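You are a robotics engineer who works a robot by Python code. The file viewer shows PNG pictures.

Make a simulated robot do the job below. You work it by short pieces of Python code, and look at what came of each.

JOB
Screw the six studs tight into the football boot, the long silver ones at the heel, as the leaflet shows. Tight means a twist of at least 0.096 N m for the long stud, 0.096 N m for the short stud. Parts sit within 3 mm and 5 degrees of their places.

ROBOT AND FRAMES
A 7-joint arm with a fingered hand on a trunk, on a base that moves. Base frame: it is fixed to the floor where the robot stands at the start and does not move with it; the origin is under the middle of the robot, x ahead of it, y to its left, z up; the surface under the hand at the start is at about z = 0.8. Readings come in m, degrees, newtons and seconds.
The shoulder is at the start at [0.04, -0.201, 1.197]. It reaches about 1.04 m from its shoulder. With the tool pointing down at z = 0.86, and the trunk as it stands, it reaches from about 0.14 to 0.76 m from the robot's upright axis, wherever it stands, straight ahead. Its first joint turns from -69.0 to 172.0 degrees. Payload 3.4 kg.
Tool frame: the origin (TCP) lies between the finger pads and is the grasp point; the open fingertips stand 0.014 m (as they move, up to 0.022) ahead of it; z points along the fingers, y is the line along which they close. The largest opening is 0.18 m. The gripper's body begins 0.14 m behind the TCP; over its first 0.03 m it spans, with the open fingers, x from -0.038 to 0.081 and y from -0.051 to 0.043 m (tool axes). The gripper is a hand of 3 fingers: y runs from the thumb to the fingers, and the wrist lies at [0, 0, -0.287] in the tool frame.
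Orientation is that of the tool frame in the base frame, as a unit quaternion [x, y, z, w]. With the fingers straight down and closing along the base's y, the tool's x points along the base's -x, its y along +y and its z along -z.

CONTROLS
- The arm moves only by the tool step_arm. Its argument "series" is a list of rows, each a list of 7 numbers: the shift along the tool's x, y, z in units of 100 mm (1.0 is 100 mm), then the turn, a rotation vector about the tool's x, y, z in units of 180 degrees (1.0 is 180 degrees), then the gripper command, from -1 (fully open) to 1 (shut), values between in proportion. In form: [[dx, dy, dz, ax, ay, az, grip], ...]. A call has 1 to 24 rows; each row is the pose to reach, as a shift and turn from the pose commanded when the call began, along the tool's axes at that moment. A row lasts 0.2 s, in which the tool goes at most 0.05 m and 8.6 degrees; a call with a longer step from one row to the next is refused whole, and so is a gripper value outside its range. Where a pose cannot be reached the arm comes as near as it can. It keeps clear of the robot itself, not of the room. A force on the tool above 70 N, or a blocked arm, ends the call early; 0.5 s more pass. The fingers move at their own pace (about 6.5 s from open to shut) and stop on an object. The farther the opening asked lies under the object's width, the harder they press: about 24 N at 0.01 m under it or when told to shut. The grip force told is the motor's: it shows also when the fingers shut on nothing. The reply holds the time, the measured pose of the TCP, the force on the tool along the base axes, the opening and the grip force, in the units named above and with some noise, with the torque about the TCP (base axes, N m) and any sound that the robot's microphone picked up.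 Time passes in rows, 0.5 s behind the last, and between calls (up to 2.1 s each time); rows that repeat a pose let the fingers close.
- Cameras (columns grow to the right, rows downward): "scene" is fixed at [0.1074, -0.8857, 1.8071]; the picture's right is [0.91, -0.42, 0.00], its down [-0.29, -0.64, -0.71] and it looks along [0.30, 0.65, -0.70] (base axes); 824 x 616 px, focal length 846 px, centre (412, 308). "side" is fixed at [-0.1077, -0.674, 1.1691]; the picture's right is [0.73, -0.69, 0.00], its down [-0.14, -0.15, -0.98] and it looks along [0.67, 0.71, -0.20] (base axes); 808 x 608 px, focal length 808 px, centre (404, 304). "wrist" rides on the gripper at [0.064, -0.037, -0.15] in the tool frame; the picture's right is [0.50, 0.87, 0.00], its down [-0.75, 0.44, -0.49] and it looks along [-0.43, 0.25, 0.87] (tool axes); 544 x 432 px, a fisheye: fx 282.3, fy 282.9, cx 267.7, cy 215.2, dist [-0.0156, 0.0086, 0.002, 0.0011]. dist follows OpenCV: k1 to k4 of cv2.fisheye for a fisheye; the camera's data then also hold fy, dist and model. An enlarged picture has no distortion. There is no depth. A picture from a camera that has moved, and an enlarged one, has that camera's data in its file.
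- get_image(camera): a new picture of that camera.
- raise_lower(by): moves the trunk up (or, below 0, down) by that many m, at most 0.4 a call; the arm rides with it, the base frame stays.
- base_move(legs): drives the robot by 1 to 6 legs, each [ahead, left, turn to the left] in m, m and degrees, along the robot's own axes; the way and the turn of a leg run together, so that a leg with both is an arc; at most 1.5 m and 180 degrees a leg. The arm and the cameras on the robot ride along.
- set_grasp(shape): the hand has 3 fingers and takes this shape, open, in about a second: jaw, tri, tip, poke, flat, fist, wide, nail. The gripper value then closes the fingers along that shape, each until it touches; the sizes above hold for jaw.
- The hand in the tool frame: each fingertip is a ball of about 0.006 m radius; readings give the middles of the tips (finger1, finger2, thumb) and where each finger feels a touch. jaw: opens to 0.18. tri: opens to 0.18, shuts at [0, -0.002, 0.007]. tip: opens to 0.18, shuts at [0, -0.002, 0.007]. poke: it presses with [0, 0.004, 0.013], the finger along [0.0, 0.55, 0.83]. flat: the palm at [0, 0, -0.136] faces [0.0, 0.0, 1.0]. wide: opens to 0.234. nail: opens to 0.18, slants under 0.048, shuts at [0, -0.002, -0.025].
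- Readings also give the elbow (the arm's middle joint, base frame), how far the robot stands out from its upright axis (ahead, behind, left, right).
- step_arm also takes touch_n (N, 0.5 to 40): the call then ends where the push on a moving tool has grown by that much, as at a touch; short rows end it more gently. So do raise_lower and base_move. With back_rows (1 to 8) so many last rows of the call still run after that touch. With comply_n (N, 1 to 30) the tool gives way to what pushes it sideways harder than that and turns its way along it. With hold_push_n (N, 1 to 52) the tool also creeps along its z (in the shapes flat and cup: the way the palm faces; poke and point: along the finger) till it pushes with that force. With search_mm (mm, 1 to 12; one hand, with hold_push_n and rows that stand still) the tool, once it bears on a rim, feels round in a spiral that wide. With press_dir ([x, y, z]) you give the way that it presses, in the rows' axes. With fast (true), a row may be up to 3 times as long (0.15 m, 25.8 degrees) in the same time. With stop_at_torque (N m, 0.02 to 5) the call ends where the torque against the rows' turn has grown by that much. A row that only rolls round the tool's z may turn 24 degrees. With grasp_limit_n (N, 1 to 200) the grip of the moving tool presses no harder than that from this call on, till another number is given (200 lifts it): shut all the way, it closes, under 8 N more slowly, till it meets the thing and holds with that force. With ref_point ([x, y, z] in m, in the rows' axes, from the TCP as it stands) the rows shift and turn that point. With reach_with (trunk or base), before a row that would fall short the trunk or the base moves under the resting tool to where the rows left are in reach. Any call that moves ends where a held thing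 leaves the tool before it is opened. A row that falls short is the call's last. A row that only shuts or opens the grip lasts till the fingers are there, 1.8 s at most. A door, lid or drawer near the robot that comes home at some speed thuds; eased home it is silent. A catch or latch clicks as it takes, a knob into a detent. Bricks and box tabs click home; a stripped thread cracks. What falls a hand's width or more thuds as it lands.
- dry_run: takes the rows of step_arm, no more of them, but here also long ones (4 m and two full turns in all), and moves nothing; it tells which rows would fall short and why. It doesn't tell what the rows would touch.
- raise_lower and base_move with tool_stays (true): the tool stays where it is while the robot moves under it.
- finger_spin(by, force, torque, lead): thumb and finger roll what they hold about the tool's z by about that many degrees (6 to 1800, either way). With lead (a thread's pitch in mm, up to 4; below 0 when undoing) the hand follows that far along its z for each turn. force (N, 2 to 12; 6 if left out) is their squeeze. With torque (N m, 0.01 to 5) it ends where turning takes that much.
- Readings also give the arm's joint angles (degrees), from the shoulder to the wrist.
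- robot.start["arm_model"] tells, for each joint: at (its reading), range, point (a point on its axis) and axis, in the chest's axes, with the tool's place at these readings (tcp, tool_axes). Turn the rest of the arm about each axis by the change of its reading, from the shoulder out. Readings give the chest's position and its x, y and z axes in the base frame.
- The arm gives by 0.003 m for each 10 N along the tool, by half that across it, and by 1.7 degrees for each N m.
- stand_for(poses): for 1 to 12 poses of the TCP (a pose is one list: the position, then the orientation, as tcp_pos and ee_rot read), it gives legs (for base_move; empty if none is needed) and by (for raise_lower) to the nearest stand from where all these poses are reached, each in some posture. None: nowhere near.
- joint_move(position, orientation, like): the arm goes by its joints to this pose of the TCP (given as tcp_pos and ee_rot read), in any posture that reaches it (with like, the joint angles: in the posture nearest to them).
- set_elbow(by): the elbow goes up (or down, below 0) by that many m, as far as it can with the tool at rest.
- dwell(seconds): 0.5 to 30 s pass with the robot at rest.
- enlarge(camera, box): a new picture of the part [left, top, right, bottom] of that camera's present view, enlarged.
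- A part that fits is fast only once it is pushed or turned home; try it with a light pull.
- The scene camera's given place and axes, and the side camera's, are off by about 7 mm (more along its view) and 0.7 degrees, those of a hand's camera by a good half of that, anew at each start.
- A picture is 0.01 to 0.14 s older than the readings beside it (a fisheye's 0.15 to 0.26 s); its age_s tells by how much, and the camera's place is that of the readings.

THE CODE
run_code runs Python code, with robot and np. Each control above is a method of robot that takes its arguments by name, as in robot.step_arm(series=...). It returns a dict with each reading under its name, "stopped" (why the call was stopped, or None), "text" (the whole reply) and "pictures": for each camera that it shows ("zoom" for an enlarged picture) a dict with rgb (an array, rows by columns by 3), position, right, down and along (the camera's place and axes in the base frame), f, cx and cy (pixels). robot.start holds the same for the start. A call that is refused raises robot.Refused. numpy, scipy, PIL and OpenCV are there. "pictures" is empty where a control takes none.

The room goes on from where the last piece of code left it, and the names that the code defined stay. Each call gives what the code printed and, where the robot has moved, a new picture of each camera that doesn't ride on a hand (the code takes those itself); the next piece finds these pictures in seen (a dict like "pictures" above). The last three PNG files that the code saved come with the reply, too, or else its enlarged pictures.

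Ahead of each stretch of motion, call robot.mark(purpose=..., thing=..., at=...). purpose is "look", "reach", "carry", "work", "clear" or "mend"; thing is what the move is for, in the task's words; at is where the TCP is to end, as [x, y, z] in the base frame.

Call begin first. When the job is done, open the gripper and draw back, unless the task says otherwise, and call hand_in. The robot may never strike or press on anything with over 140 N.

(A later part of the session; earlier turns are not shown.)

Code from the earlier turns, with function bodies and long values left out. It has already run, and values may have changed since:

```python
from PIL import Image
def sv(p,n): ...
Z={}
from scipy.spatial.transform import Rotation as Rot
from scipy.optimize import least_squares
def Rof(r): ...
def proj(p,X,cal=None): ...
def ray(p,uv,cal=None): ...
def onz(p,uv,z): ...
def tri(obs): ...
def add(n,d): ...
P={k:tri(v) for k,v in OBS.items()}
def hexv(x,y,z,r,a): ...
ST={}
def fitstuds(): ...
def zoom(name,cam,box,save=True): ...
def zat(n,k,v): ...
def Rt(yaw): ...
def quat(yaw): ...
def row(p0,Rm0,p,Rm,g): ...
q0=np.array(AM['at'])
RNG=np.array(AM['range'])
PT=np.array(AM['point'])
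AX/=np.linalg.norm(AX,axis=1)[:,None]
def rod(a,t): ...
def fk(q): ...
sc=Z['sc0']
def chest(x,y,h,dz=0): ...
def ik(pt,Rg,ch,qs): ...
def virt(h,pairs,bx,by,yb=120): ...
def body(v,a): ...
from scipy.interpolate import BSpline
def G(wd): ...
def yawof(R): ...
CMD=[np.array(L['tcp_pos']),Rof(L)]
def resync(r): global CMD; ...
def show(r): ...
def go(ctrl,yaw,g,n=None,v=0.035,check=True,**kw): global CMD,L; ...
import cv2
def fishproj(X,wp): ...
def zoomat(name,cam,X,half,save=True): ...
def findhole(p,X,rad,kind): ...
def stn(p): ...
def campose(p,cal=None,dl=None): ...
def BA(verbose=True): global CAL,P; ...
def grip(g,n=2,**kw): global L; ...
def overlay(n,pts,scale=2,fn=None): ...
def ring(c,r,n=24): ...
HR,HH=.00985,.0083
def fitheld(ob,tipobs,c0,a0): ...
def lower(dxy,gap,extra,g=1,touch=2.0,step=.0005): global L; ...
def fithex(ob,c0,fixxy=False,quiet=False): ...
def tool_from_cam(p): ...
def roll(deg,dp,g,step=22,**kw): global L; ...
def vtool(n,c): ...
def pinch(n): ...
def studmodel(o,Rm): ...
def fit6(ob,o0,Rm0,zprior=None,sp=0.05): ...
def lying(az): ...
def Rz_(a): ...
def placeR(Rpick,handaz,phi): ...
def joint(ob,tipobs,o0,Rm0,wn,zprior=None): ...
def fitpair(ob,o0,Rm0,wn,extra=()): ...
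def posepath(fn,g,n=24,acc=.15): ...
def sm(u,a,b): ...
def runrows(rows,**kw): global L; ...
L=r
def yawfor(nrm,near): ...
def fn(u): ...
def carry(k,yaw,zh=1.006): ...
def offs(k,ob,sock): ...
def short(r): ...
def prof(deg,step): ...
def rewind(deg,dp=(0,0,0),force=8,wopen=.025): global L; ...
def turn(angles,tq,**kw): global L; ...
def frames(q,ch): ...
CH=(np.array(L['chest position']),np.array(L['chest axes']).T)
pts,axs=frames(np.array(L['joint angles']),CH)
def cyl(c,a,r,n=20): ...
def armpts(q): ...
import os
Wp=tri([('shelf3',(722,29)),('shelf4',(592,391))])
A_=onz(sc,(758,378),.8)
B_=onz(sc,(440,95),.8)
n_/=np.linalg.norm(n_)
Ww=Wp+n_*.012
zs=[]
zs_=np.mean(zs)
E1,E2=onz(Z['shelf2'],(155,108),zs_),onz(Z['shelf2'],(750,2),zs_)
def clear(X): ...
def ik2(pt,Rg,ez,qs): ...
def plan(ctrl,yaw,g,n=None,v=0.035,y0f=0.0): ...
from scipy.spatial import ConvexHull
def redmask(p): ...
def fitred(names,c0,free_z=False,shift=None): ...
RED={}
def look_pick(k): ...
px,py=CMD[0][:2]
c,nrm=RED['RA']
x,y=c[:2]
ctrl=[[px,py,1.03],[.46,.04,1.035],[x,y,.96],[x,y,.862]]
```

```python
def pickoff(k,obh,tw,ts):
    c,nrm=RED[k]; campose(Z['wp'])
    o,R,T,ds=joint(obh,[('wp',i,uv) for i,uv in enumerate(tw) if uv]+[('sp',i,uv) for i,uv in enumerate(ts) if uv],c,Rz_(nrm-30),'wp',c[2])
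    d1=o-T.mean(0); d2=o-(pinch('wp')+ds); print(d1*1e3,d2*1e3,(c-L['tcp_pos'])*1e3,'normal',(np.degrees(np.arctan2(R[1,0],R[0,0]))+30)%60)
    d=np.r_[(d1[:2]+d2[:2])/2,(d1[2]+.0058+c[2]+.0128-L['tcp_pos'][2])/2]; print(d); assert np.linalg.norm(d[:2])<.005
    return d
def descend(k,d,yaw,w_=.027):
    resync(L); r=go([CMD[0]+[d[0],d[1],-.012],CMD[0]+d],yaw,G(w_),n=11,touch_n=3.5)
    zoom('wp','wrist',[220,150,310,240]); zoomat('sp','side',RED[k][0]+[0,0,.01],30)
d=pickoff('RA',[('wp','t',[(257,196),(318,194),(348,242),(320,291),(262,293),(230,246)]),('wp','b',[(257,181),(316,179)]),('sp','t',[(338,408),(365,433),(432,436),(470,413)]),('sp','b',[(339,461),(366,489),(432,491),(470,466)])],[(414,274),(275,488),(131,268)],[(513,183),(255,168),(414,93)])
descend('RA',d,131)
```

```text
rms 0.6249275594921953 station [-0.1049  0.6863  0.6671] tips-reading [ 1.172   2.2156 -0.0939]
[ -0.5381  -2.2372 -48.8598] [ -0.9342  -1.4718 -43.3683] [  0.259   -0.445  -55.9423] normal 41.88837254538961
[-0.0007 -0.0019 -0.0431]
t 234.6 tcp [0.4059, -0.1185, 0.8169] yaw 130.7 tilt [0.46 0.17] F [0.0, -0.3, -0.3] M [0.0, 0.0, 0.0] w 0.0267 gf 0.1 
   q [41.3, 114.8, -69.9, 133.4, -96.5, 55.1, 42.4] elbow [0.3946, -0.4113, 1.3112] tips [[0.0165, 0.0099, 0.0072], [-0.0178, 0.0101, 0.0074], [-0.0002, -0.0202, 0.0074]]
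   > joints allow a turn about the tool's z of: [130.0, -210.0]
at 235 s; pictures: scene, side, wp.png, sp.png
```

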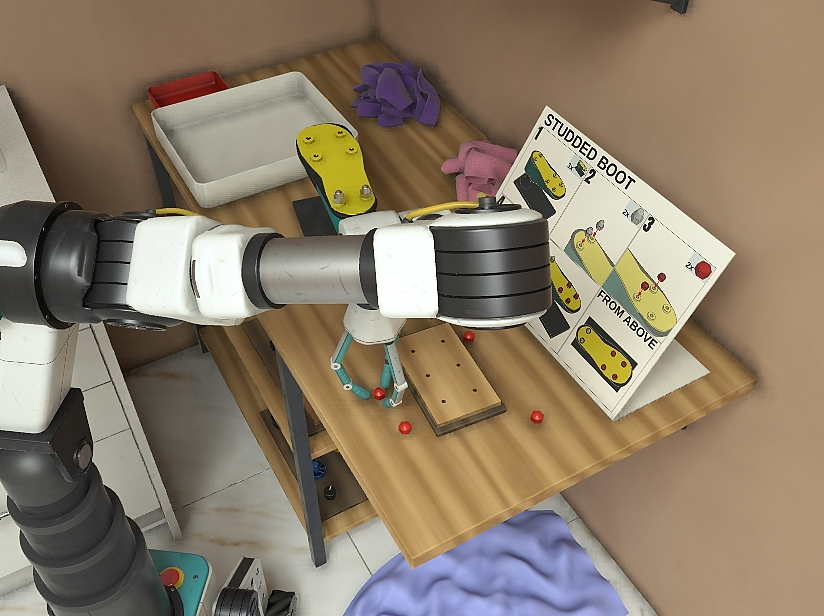

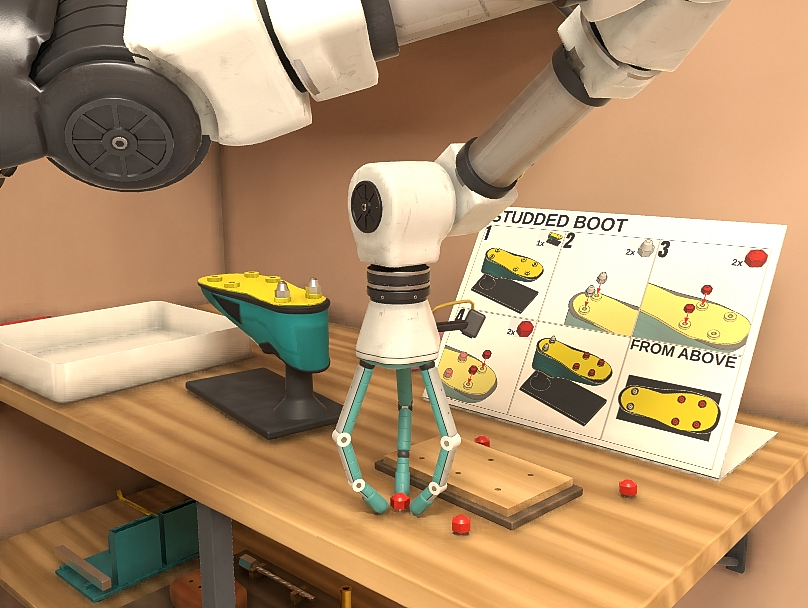

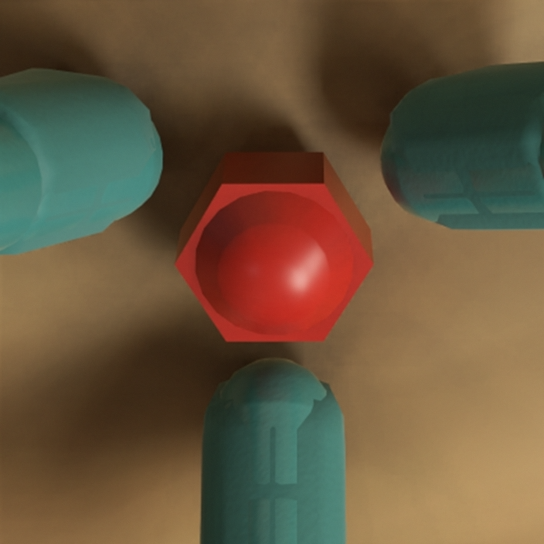

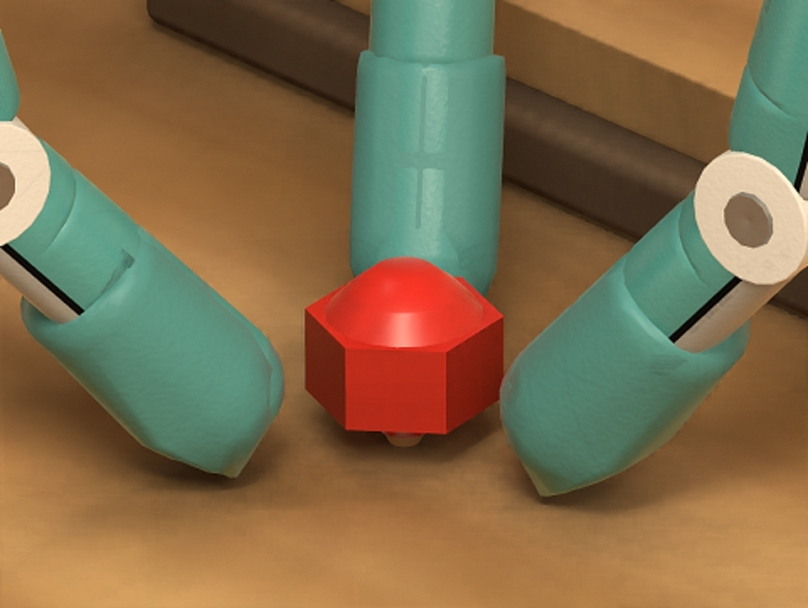

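```python
def closeon(k,dp):
    global L
    d=[float(v) for v in Rof(L).T@np.array(dp)/0.1]
    rows=([[*d,0,0,0,G(L['grip_width'])]] if np.linalg.norm(dp)>0 else [])+[[*d,0,0,0,1]]*2
    r=robot.step_arm(series=rows,grasp_limit_n=5); L=r; resync(r); show(r)
    zoom('wp','wrist',[220,150,310,240]); zoomat('sp','side',RED[k][0]+[0,0,.01],30); return r
d=pickoff('RA',[('wp','t',[(220,183),(324,183),(374,263),(324,341),(224,341),(174,264)]),('wp','b',[(224,153),(323,152)]),('sp','t',[(304,309),(345,347),(445,351),(503,315)]),('sp','b',[(305,389),(346,430),(444,434)])],[(441,157),(274,413),(103,157)],[(562,404),(223,381),(425,262)])
r=closeon('RA',[d[0],d[1],.0015])
```

```text
rms 0.920847895717058 station [-0.6194  0.1452  0.0515] tips-reading [0.9719 2.2615 0.2434]
[-0.1451 -0.1658 -4.4831] [-0.1852  0.4554  2.2379] [  0.659    1.755  -11.2423] normal 41.31825321862819
[-0.0002  0.0001  0.0014]
t 236.0 tcp [0.4071, -0.118, 0.8187] yaw 130.7 tilt [0.5  0.27] F [0.1, 0.4, 1.0] M [-0.02, -0.01, -0.01] w 0.0165 gf 3.4 
   q [41.4, 115.0, -69.7, 133.6, -96.2, 55.3, 42.3] elbow [0.3925, -0.41, 1.3145] tips [[0.0123, 0.0072, 0.0067], [-0.0122, 0.0069, 0.0064], [-0.0009, -0.0139, 0.0073]]
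   > mean force: [0.14, 0.06, -0.03]
   > touch: [[0.0078, 0.0048, 0.0084], [-0.0091, 0.0055, 0.0057], [-0.0004, -0.0087, 0.0072]]
   > joints allow a turn about the tool's z of: [130.0, -210.0]
at 236 s; pictures: scene, side, wp.png, sp.png
```

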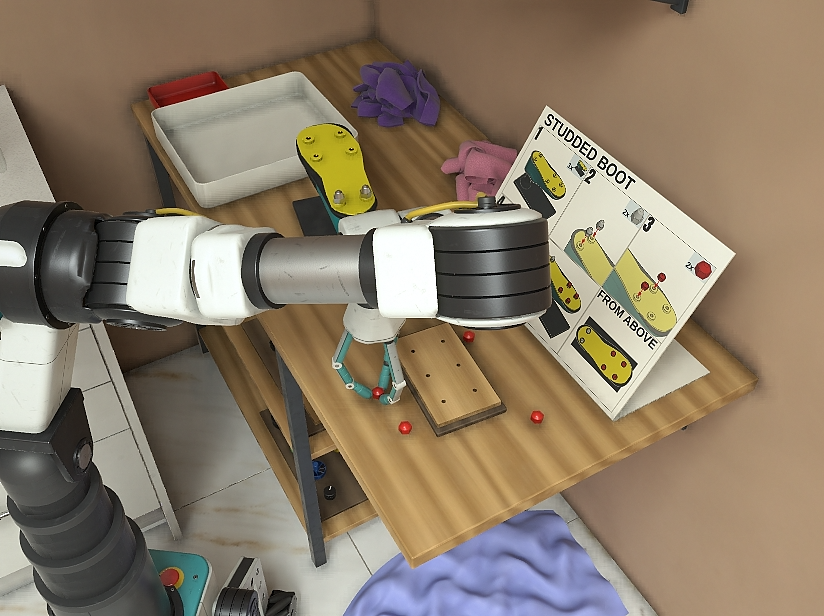

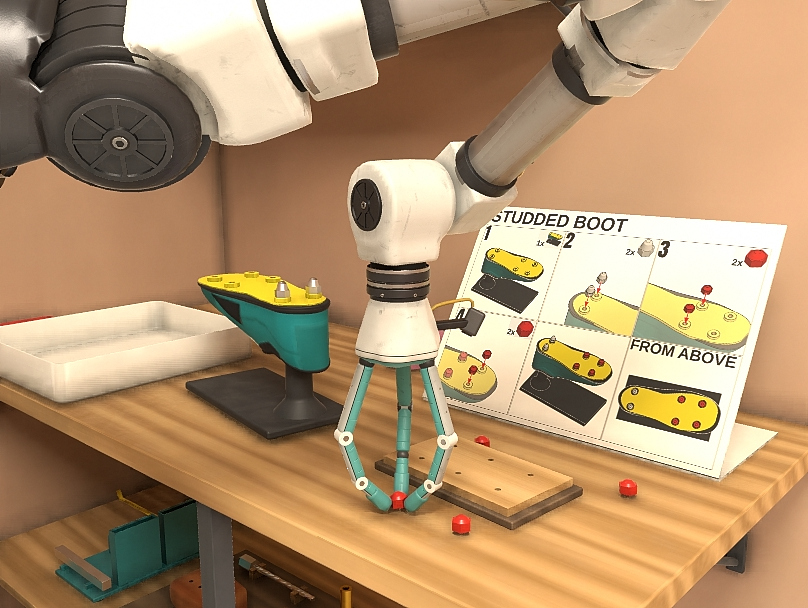

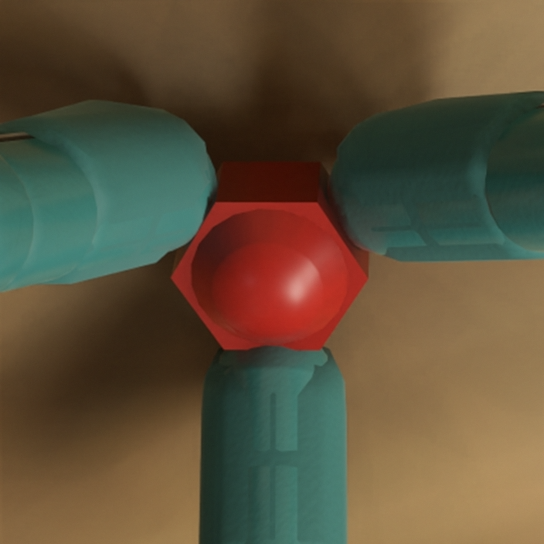

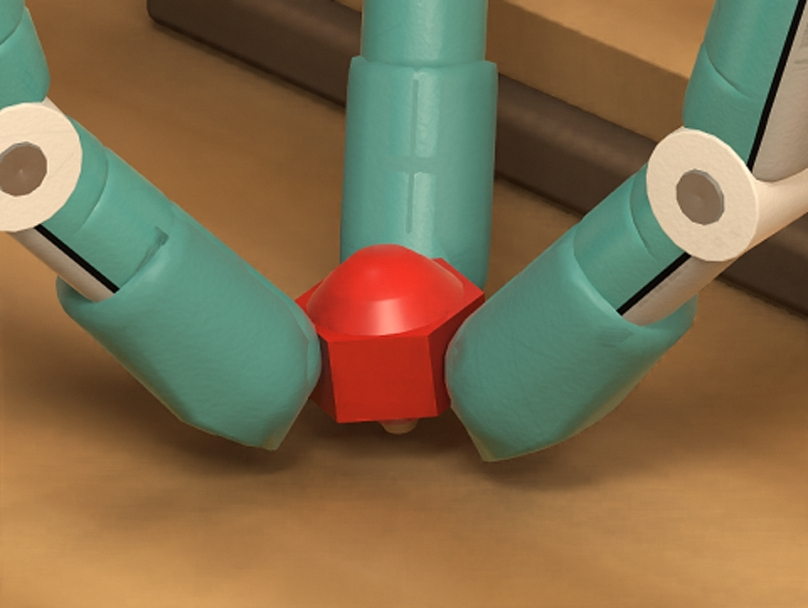

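```python
def look_sock(k):
    zoom('wh','wrist',[220,135,310,225]); zoomat('sh','side',P[k]+[0,0,.012],28); zoomat('ch','scene',P[k]+[0,0,.012],28)
hx,hy=P['M1'][:2]; resync(L); x,y=CMD[0][:2]
robot.mark(purpose='carry',thing='short red stud to the near middle socket',at=[float(hx),float(hy),0.990])
ctrl=[[x,y,.94],[.42,.04,1.045],[.45,.21,1.04],[hx,hy,1.03],[hx,hy,1.006]]
print(plan(ctrl,295,1,24)[2][8:])
r=go(ctrl,295,1,n=24,grasp_limit_n=12); look_sock('M1')
```

```text
[[ 0.4119 -0.0595  0.9765]
 [ 0.414  -0.0335  0.9961]
 [ 0.4168 -0.0043  1.0128]
 [ 0.4203  0.0269  1.0263]
 [ 0.4246  0.0593  1.036 ]
 [ 0.4295  0.0922  1.0414]
 [ 0.4349  0.1245  1.0425]
 [ 0.4405  0.1553  1.0415]
 [ 0.4459  0.1842  1.0401]
 [ 0.4512  0.2107  1.0385]
 [ 0.4563  0.2342  1.0363]
 [ 0.4613  0.2542  1.033 ]
 [ 0.4651  0.2693  1.0262]
 [ 0.4671  0.2771  1.0165]
 [ 0.4676  0.279   1.0088]
 [ 0.4676  0.2791  1.006 ]]
t 241.4 tcp [0.4654, 0.282, 1.0045] yaw -64.9 tilt [-0.25  0.03] F [0.1, 0.0, -0.5] M [0.0, -0.03, 0.04] w 0.0164 gf 7.8 
   q [94.1, 48.9, -75.7, 82.0, -92.0, 104.3, -114.0] elbow [0.498, -0.0667, 1.2085] tips [[0.0116, 0.007, 0.0066], [-0.0122, 0.0069, 0.0064], [-0.0012, -0.0131, 0.0066]]
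   > touch: [[0.0075, 0.0049, 0.0071], [-0.0097, 0.0054, 0.006], [-0.0006, -0.0089, 0.0067]]
   > joints allow a turn about the tool's z of: [280.0, -50.0]
at 241 s; pictures: scene, side, wh.png, sh.png, ch.png
```

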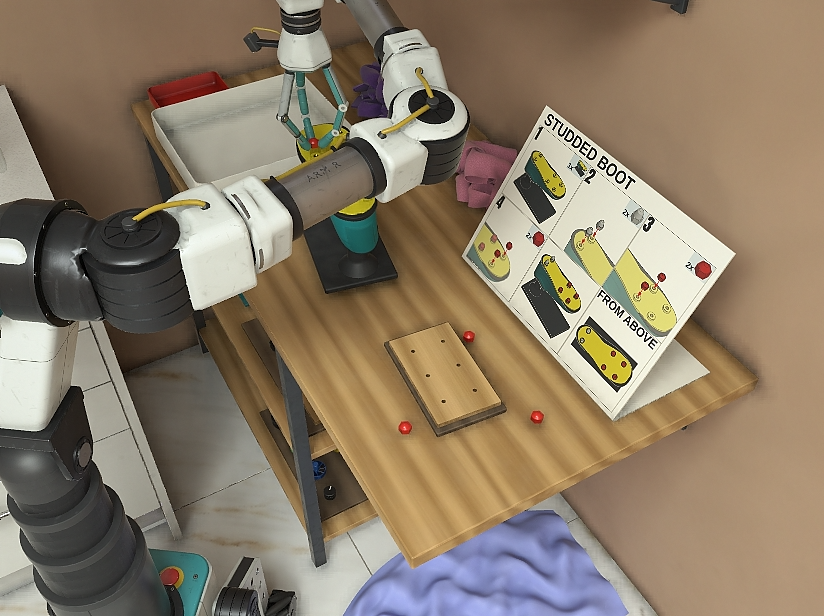

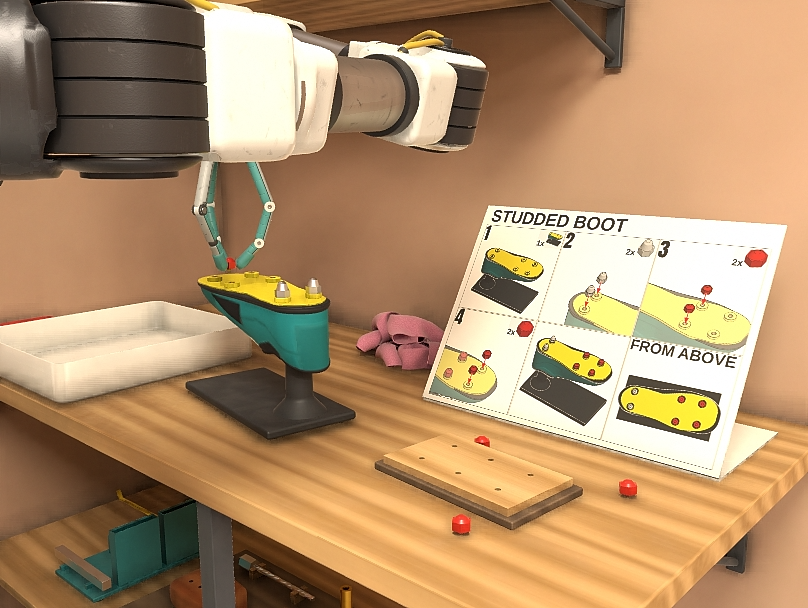

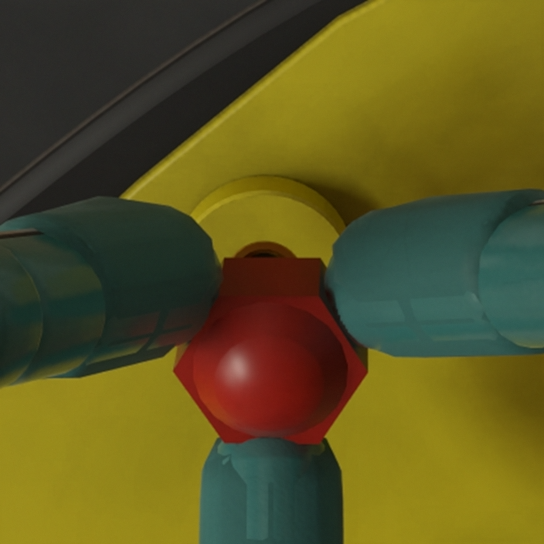

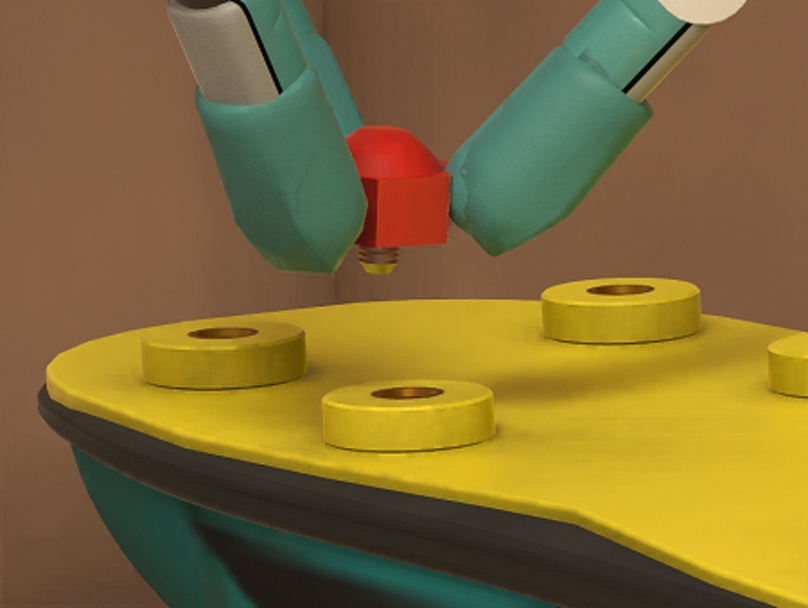

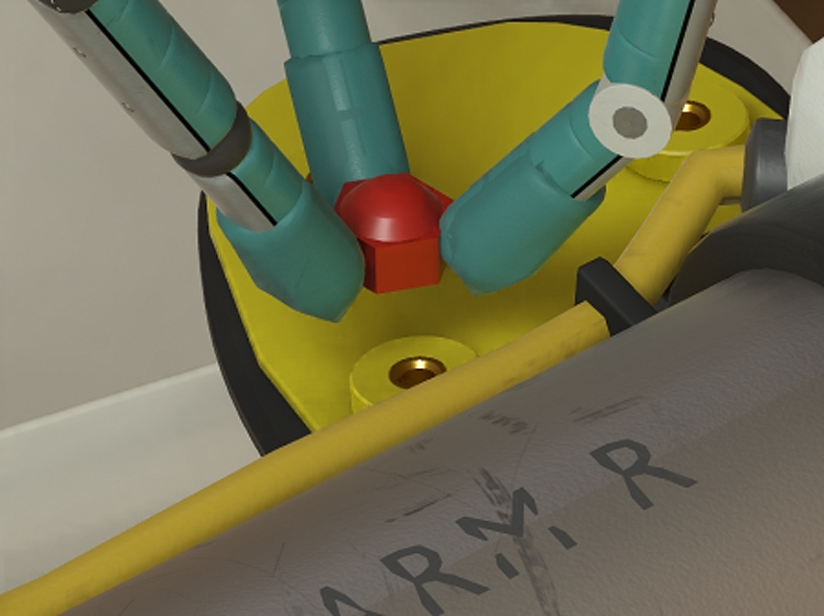

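```python
def offs2(k,ob,sock):
    campose(Z['wh']); o,R=fitpair(ob,np.array(L['tcp_pos'])-[0,0,.0135],Rz_(yawof(Rof(L))),'wh',[('wh',P[k],np.array(sock))]*3)
    tip=studmodel(o,R)['tip'][0]; print('tilt',np.degrees(R[:2,2]),'tip-socket',(tip-P[k])*1e3,'tip-tcp',(tip-L['tcp_pos'])*1e3,proj(Z['sh'],P[k]),proj(Z['ch'],P[k]))
    return tip,R[:,2]
tip,axs_=offs2('M1',[('wh','t',[(219,297),(321,296),(368,371),(320,443),(221,443),(174,371)]),('wh','b',[(224,258),(320,258)]),('sh','t',[(379,180),(448,172)]),('sh','b',[(376,247),(447,243)]),('sh','tip',[(378,271)]),('ch','t',[(373,244),(438,237)]),('ch','b',[(377,293),(440,283)])],(267,278.5))
```

```text
rms 1.3847016625588782 station [-2.4056  4.4249 -0.0285]
tilt [ 3.4034 -3.1012] tip-socket [-1.7985  2.3739 15.5781] tip-tcp [  0.4419  -0.5293 -15.9307] [407.5937 393.6935] [417.5929 372.6503]
at 241 s; pictures: none, as the robot has not moved
```

```python
def lower2(k,tip,ax_up,extra=.004,touch=2.5,step=.0005,fix=True):
    """upright the stud about its tip, centre it, lower till it touches"""
    global L,AXT,TIPT
    resync(L); p0,Rm0=CMD; rv=np.cross(ax_up,[0,0,1.])*(1 if fix else 0); d=P[k]-tip; gap=-d[2]
    assert np.linalg.norm(d[:2])<.006 and .006<gap<.025
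    AXT=Rm0.T@(-ax_up) if fix else np.array([0,0,1.]); TIPT=np.array([0,0,.007])+AXT*.011
    t0=p0+Rm0@TIPT; fast=gap-.0005; n=max(3,int(np.ceil(fast/.0025))); seq=[]
    for i in range(1,n+1): u=i/n; seq.append((min(1,1.6*u),fast*(1-(1-u)**1.3)))
    seq+=[(1,z) for z in np.arange(fast+step,gap+extra+1e-6,step)]; rows=[]
    for f_,z in seq:
        Rm=Rot.from_rotvec(rv*f_).as_matrix()@Rm0; rows.append(row(p0,Rm0,t0+np.r_[d[:2]*f_,-z]-Rm@TIPT,Rm,1))
    r=robot.step_arm(series=rows,touch_n=touch); L=r; resync(r); show(r)
    zoom('wh','wrist',[220,150,310,240]); zoomat('sh','side',P[k]+[0,0,.012],28); return r
r=lower2('M1',tip,axs_)
```

```text
t 244.5 tcp [0.4662, 0.2789, 0.9887] yaw -64.9 tilt [ 3.31 -3.33] F [-1.4, 0.3, -1.4] M [-0.02, -0.04, 0.02] w 0.0168 gf 8.4 
   q [94.1, 47.0, -77.8, 82.2, -95.1, 105.7, -112.6] elbow [0.4949, -0.048, 1.2094] tips [[0.0116, 0.007, 0.0066], [-0.0132, 0.0073, 0.006], [-0.0012, -0.0131, 0.0066]]
   > touch: [[0.0077, 0.0053, 0.0066], [-0.009, 0.0059, 0.0049], [-0.0005, -0.0084, 0.0077]]
   > joints allow a turn about the tool's z of: [280.0, -50.0]
   > stopped in row 13: the force on the tool changed by as much as was asked; the commanded pose now lies on the row's line, as far along as the tool got
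at 244 s; pictures: scene, side, wh.png, sh.png
```

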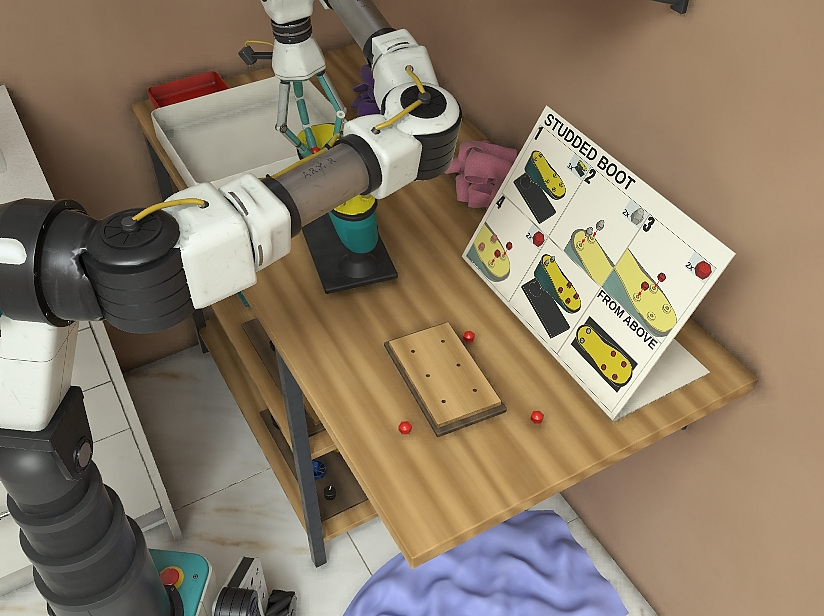

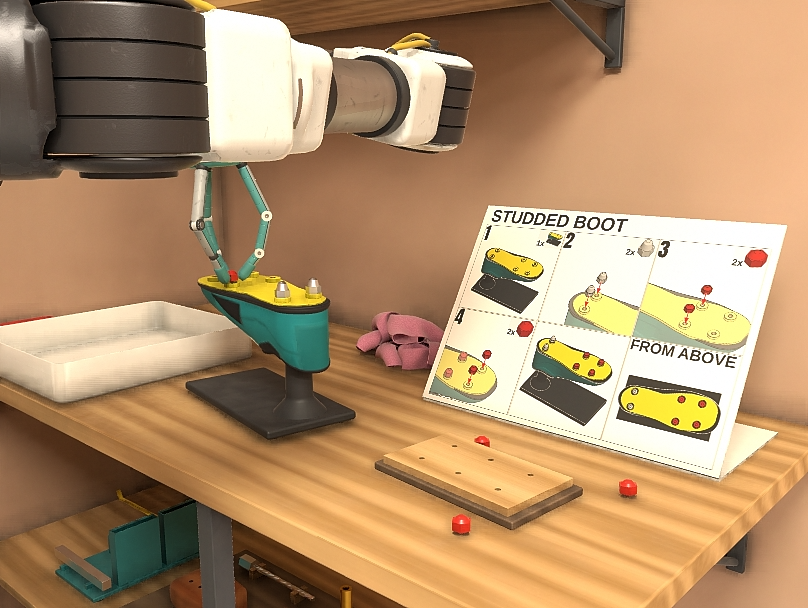

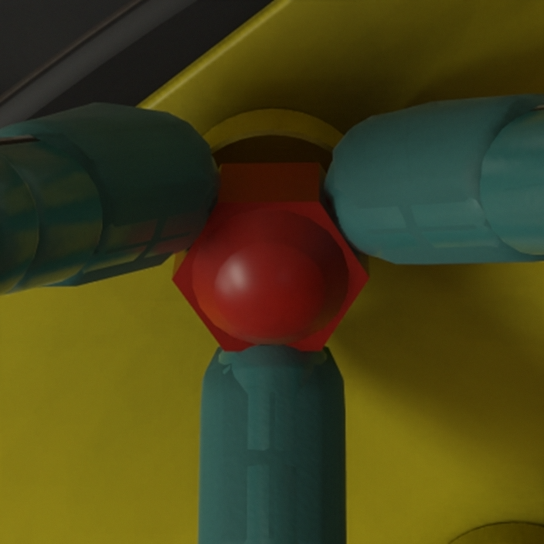

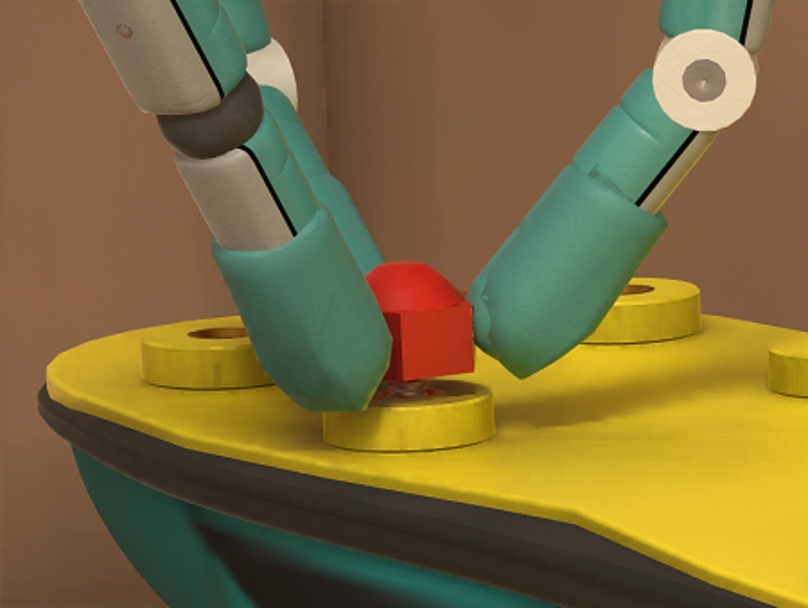

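```python
def turnaxis(deg,**kw):
    global L
    n=int(np.ceil(deg/8.5)); ax=AXT/np.linalg.norm(AXT)
    rows=[[0,0,0,*(ax*deg*i/n/180),1] for i in range(1,n+1)]; rows=[[float(v) for v in x] for x in rows]
    t=robot.dry_run(series=rows)['text']; assert t.startswith('every'),t
    r=robot.step_arm(series=rows,ref_point=[0,0,.007],hold_push_n=1.5,stop_at_torque=.1,**kw); L=r; resync(r); short(r); return r
robot.mark(purpose='work',thing='screw the short red stud into the near middle socket',at=[float(P['M1'][0]),float(P['M1'][1]),0.9865])
r=turnaxis(200,grasp_limit_n=8)
if not r['stopped']: r=turnaxis(76)
zoom('wh','wrist',[220,150,310,240]); zoomat('sh','side',P['M1']+[0,0,.012],28); show(r)
```

```text
t 249.9 tcp [0.4674, 0.2777, 0.9877] yaw 95.2 F [2.5, -2.1, 0.9] M [-0.03, -0.03, 0.02] w 0.0175 gf 7.8 j7 85.5 el [0.5055, -0.0826, 1.1847] c [-0.6  0.1  6.8] None []
t 252.3 tcp [0.4658, 0.2785, 0.987] yaw 19.2 F [1.7, -1.4, 1.2] M [-0.01, -0.03, 0.01] w 0.0165 gf 6.0 j7 164.2 el [0.5018, -0.0746, 1.1806] c [-0.7  0.1  7.3] None []
t 252.3 tcp [0.4658, 0.2785, 0.987] yaw 19.2 tilt [3.27 2.65] F [1.7, -1.4, 1.2] M [-0.01, -0.03, 0.01] w 0.0165 gf 6.0 
   q [87.5, 50.3, -68.2, 87.9, -98.9, 104.4, 164.2] elbow [0.5018, -0.0746, 1.1806] tips [[0.0111, 0.0066, 0.007], [-0.013, 0.0076, 0.0072], [-0.0001, -0.0139, 0.0077]]
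   > touch: [[0.0062, 0.0054, 0.0067], [-0.0093, 0.0053, 0.0055], [0.0, -0.0105, 0.0069]]
   > joints allow a turn about the tool's z of: [10.0, -330.0]
at 252 s; pictures: scene, side, wh.png, sh.png
```

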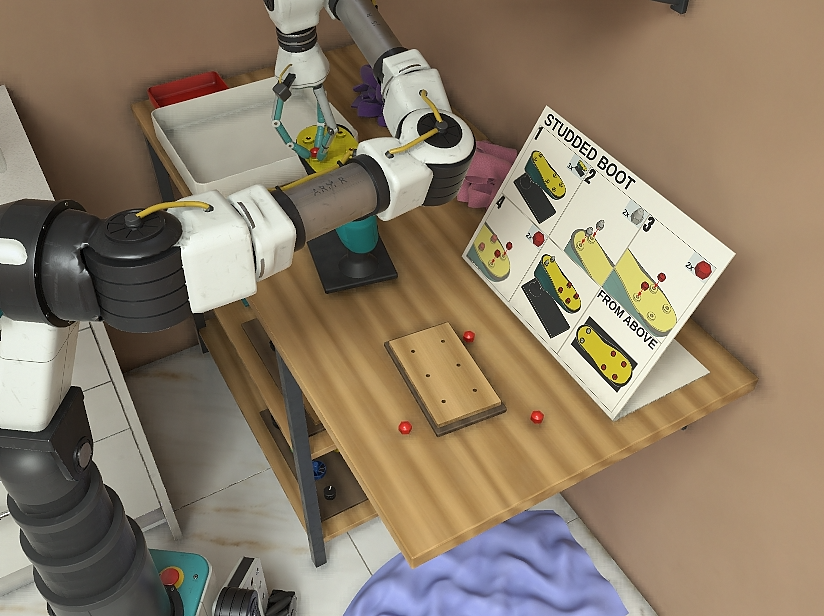

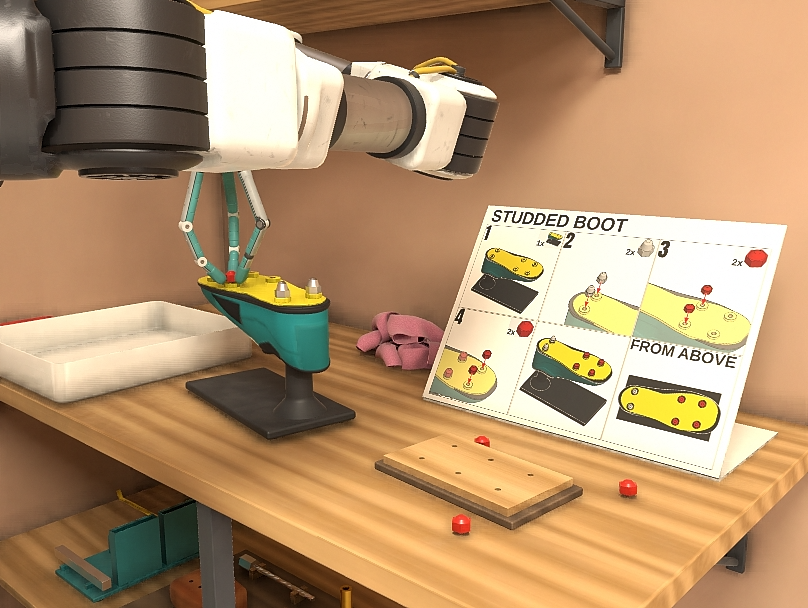

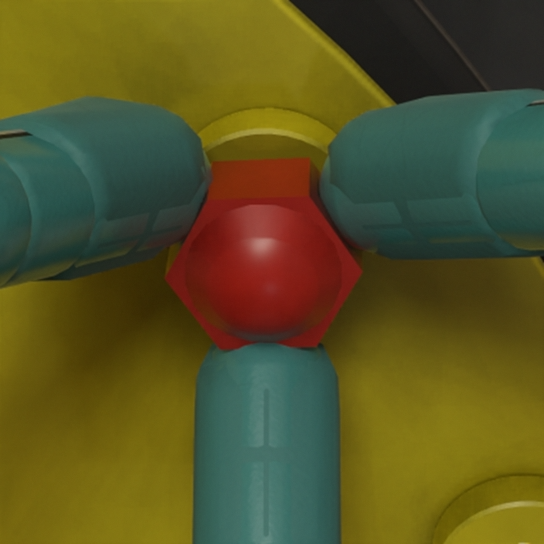

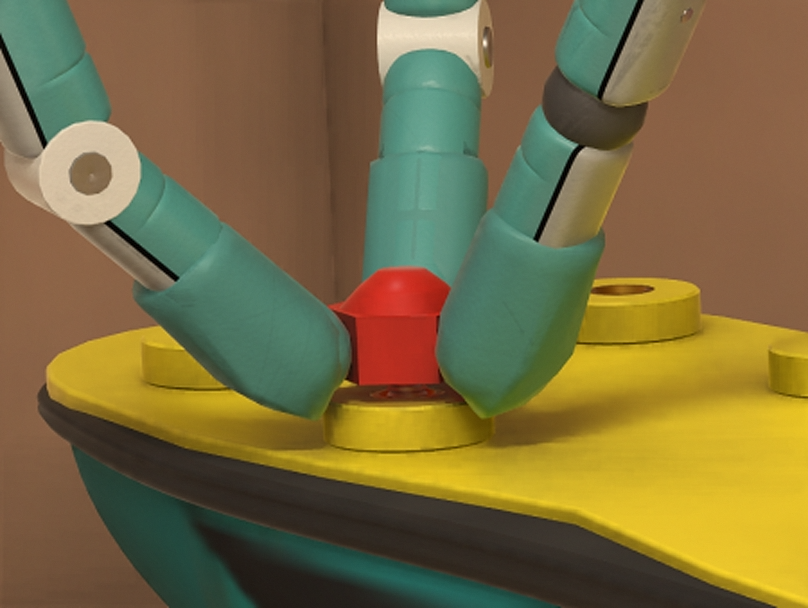

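```python
def rewind_straight(deg,dp,force=8,wopen=.025):
    global L
    resync(L); p0,Rm0=CMD; g=G(wopen); Rs=Rt(yawof(Rm0)); ps=p0+(Rm0[:,2]-Rs[:,2])*.007+np.array(dp)
    first=[row(p0,Rm0,p0,Rm0,g),row(p0,Rm0,ps,Rs,g)]
    rest=[row(p0,Rm0,ps,Rz_(a)@Rs,g) for a in prof(deg,23.5)]+[row(p0,Rm0,ps,Rz_(deg)@Rs,1)]
    try:
        r=robot.step_arm(series=first+rest,grasp_limit_n=force); L=r; resync(r); short(r); return r
    except robot.Refused as e:
        print('refused:',e); L=robot.step_arm(series=first); return rewind(deg,force=force)
r=rewind_straight(300,[.0007,-.0006,.0023])
a0=zoomat('sh','side',P['M1']+[0,0,.012],28,save=False)['rgb'][150:480,250:560]; zoom('wh','wrist',[220,150,310,240]); sv(Z['sh'],'sh.png')
```

```text
t 257.8 tcp [0.4668, 0.2775, 0.9889] yaw 319.4 F [-1.0, -0.4, 0.2] M [0.03, 0.03, 0.0] w 0.0166 gf 8.0 j7 -138.1 el [0.4993, -0.0708, 1.1955] c [-0.3  0.5  7.3] None []
at 258 s; pictures: scene, side, wh.png, sh.png
```

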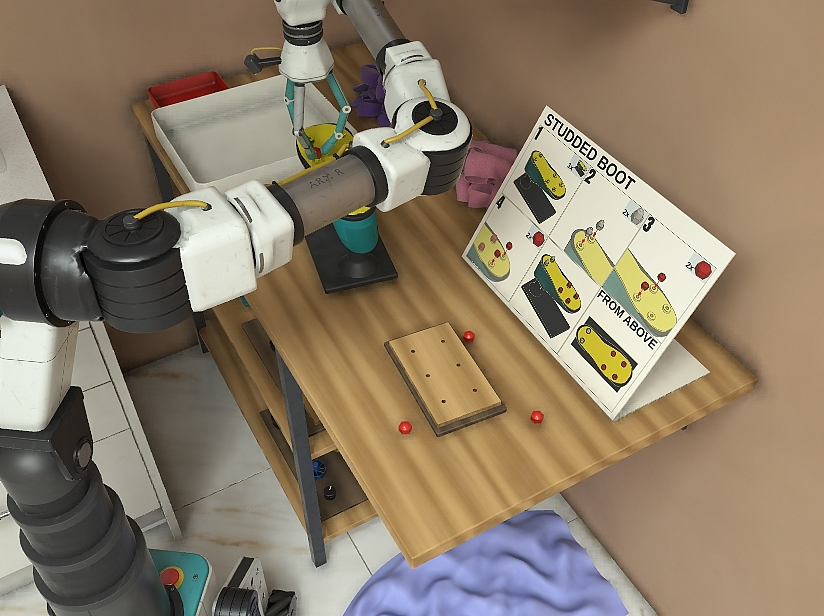

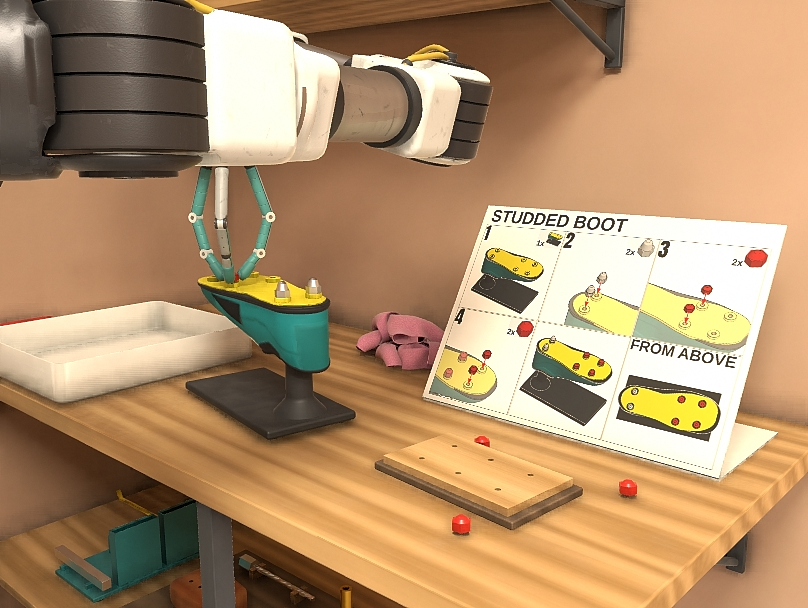

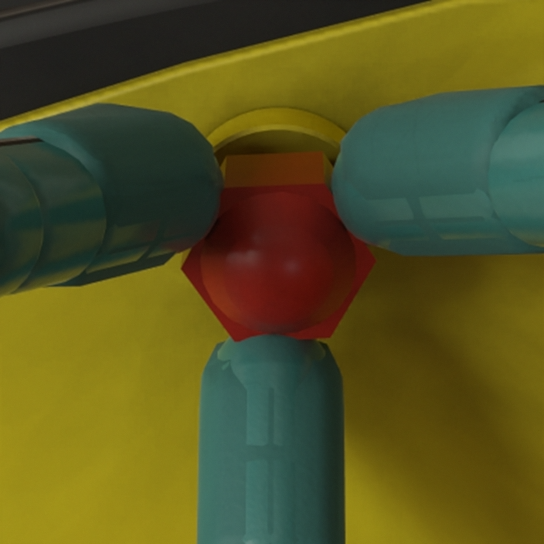

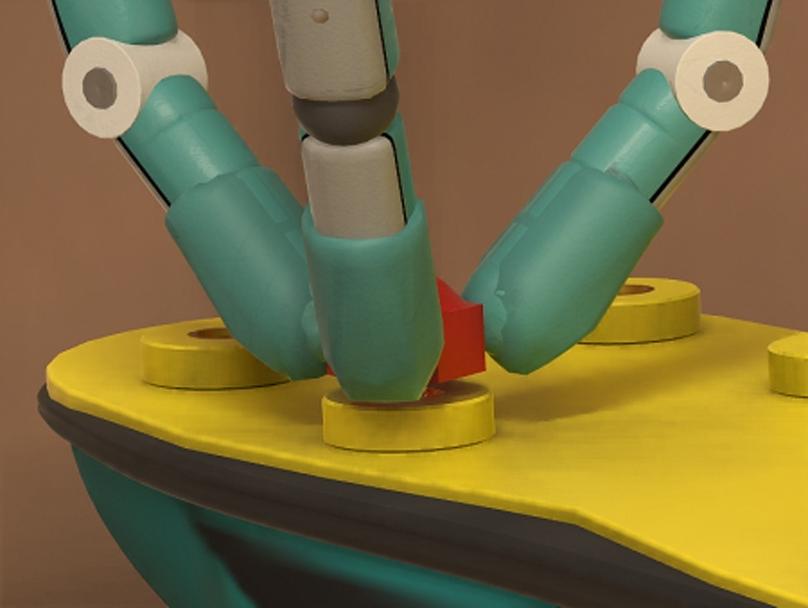

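```python
def rundown(k,first_rewound=False,dps=((0,0,0),)*3):
    ims=[]
    for i in range(3):
        if i or not first_rewound:
            r=rewind(300,dps[i])
            if r['stopped'] or not .014<r['grip_width']<.02: break
        r=turn(prof(300,22),.1)
        ims.append(zoomat('sh','side',P[k]+[0,0,.012],28,save=False)['rgb'][150:480,250:560])
        if r['stopped']: break
    if ims: Image.fromarray(np.hstack(ims)).save('seq.png')
    zoom('wh','wrist',[220,150,310,240]); sv(Z['sh'],'sh.png'); return r
r=rundown('M1',True,[None,(0,0,.0006),(0,0,0)])
```

```text
t 261.4 tcp [0.4678, 0.2788, 0.9879] yaw 19.1 F [1.0, -1.6, -0.8] M [-0.01, 0.0, -0.02] w 0.0164 gf 8.4 j7 162.0 el [0.5008, -0.0647, 1.1841] c [-0.3  0.4  7.5] None []
t 266.9 tcp [0.4675, 0.2788, 0.9883] yaw 319.4 F [-0.1, -0.9, 0.4] M [0.0, 0.02, -0.01] w 0.0177 gf 8.2 j7 -138.2 el [0.5009, -0.0673, 1.1948] c [-0.1  0.2  6.8] None []
t 270.5 tcp [0.4673, 0.2789, 0.9879] yaw 19.1 F [-0.4, 0.0, -0.5] M [-0.05, 0.01, 0.02] w 0.0169 gf 8.3 j7 161.7 el [0.4986, -0.0633, 1.1834] c [-0.6 -0.4  7.3] None []
t 275.5 tcp [0.4674, 0.2777, 0.9901] yaw 319.4 F [0.1, 0.6, -0.3] M [0.03, -0.01, -0.04] w 0.0175 gf 7.9 j7 -138.2 el [0.4999, -0.0651, 1.1976] c [0.3 0.1 6.5] None []
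t 279.1 tcp [0.467, 0.2782, 0.9882] yaw 19.5 F [-1.1, 0.2, -0.2] M [-0.02, 0.03, 0.04] w 0.0177 gf 8.3 j7 161.6 el [0.5019, -0.0648, 1.1777] c [-0.2  0.1  6.4] None []
at 279 s; pictures: scene, side, seq.png, wh.png, sh.png
```

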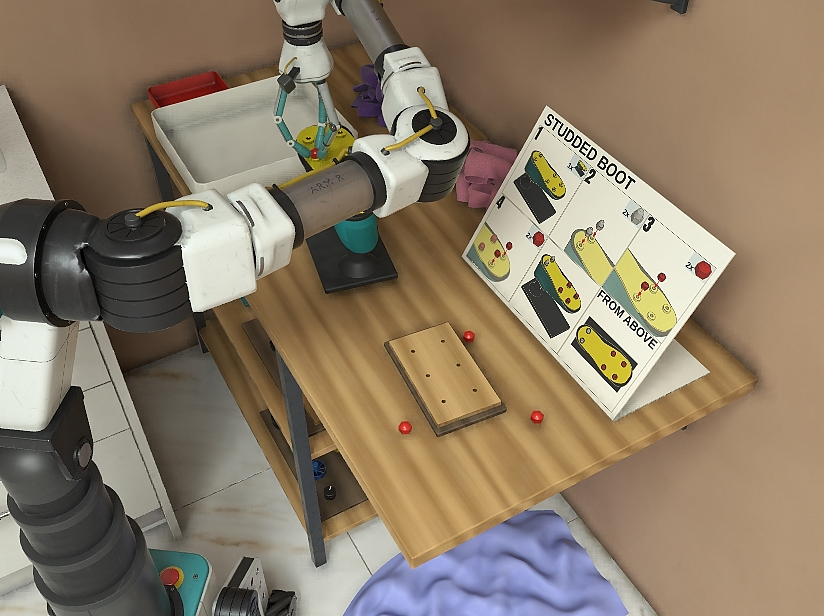

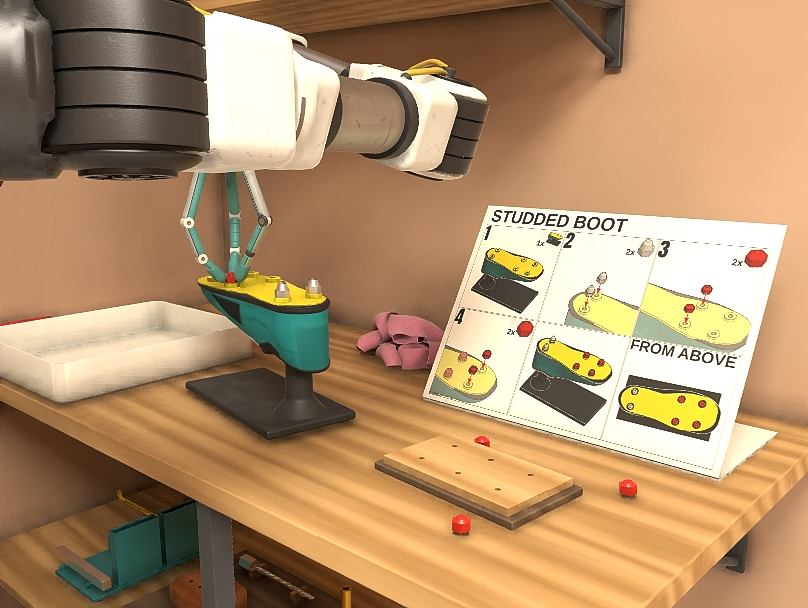

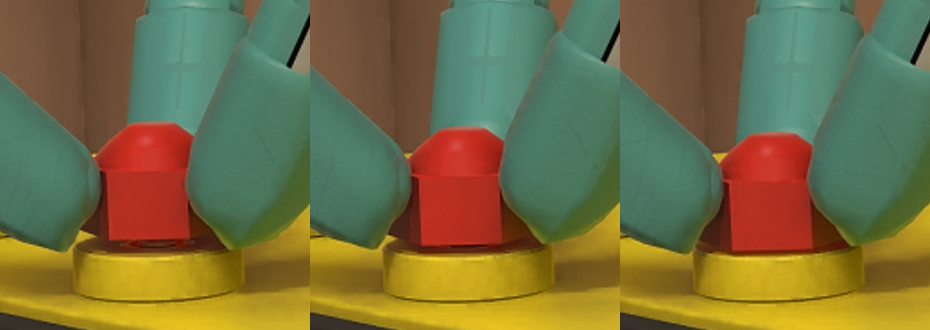

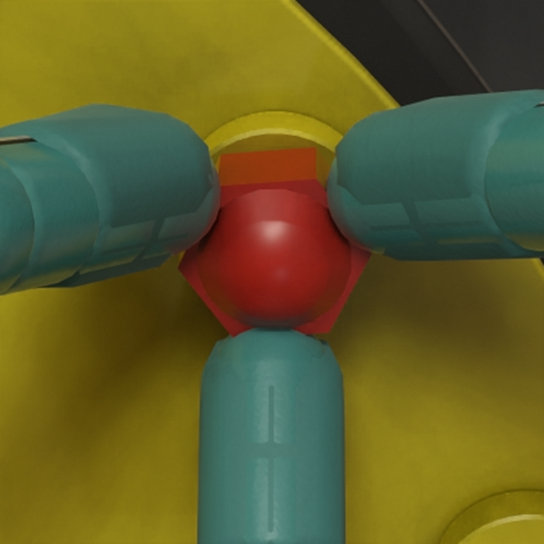

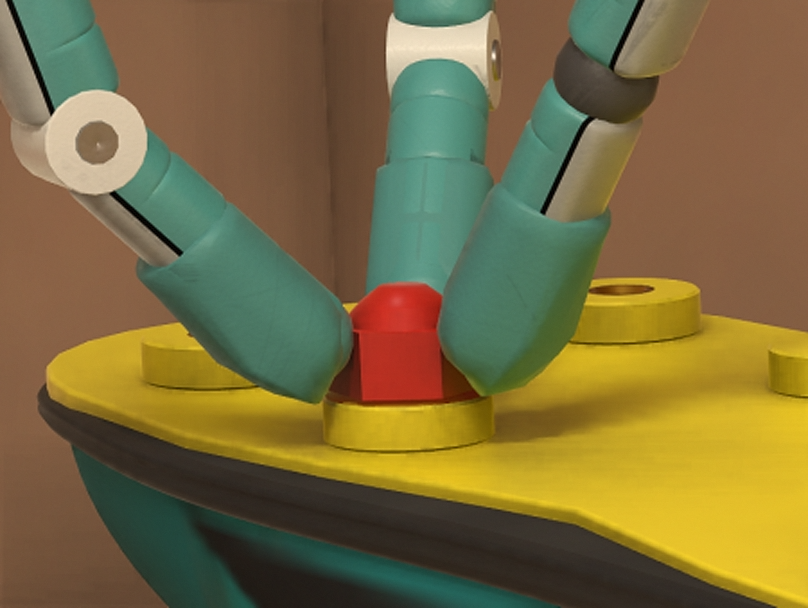

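```python
def finish(k,dp,fast=200):
    r=rewind(300,dp=dp,force=18); y0=yawof(Rof(L))
    a=np.cumsum([11,22,22,22,22,22,22,22,17,11,7]); a=a*fast/a[-1]; a=np.r_[a,a[-1]+np.arange(1,14)*(298-fast)/13]
    r=turn(a,.11); print('turned',(y0-yawof(Rof(L)))%360)
    m=r['moment'][2]; room=170-r['joint angles'][6]
    if .07<m<.15 and room>4:
        need=min(room,(.175-m)/.006); n=int(np.ceil(need/2.5)); r=turn(np.arange(1,n+1)*need/n,.12)
    zoom('wh','wrist',[220,150,310,240]); zoomat('sh','side',P[k]+[0,0,.012],28); show(r); return r
r=finish('M1',(0,0,-.001),205)
```

```text
t 284.1 tcp [0.4671, 0.2759, 0.9887] yaw 319.3 F [-0.8, -0.6, -0.1] M [0.0, -0.02, -0.01] w 0.0159 gf 12.3 j7 -137.9 el [0.5015, -0.0681, 1.1981] c [0.1 0.6 6.5] None []
t 289.3 tcp [0.4691, 0.2772, 0.9857] yaw 36.1 F [0.1, 0.5, 0.1] M [0.02, 0.02, 0.1] w 0.0156 gf 17.9 j7 144.8 el [0.4993, -0.0632, 1.1814] c [0.6 1.1 6.6] stopped in row 23: the torque grew by the amount asked; the commanded pose is now the measured one []
turned 283.1809727070911
t 291.3 tcp [0.4666, 0.271, 0.9864] yaw 23.8 F [-8.3, -15.9, -1.2] M [-0.09, 0.04, -0.03] w 0.0115 gf 17.9 j7 157.2 el [0.499, -0.0643, 1.1789] c [ 0.1 -5.2  3.7] None []
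t 291.3 tcp [0.4666, 0.271, 0.9864] yaw 23.8 tilt [ 0.45 -0.49] F [-8.3, -15.9, -1.2] M [-0.09, 0.04, -0.03] w 0.0115 gf 17.9 
   q [87.0, 48.8, -67.7, 83.6, -97.3, 107.2, 157.2] elbow [0.499, -0.0643, 1.1789] tips [[0.0071, -0.0013, 0.0039], [-0.0066, -0.0082, 0.0036], [-0.0003, -0.006, 0.0036]]
   > touch: [[0.0031, -0.0016, 0.0054], -, -]
   > joints allow a turn about the tool's z of: [10.0, -320.0]
at 291 s; pictures: scene, side, wh.png, sh.png
```

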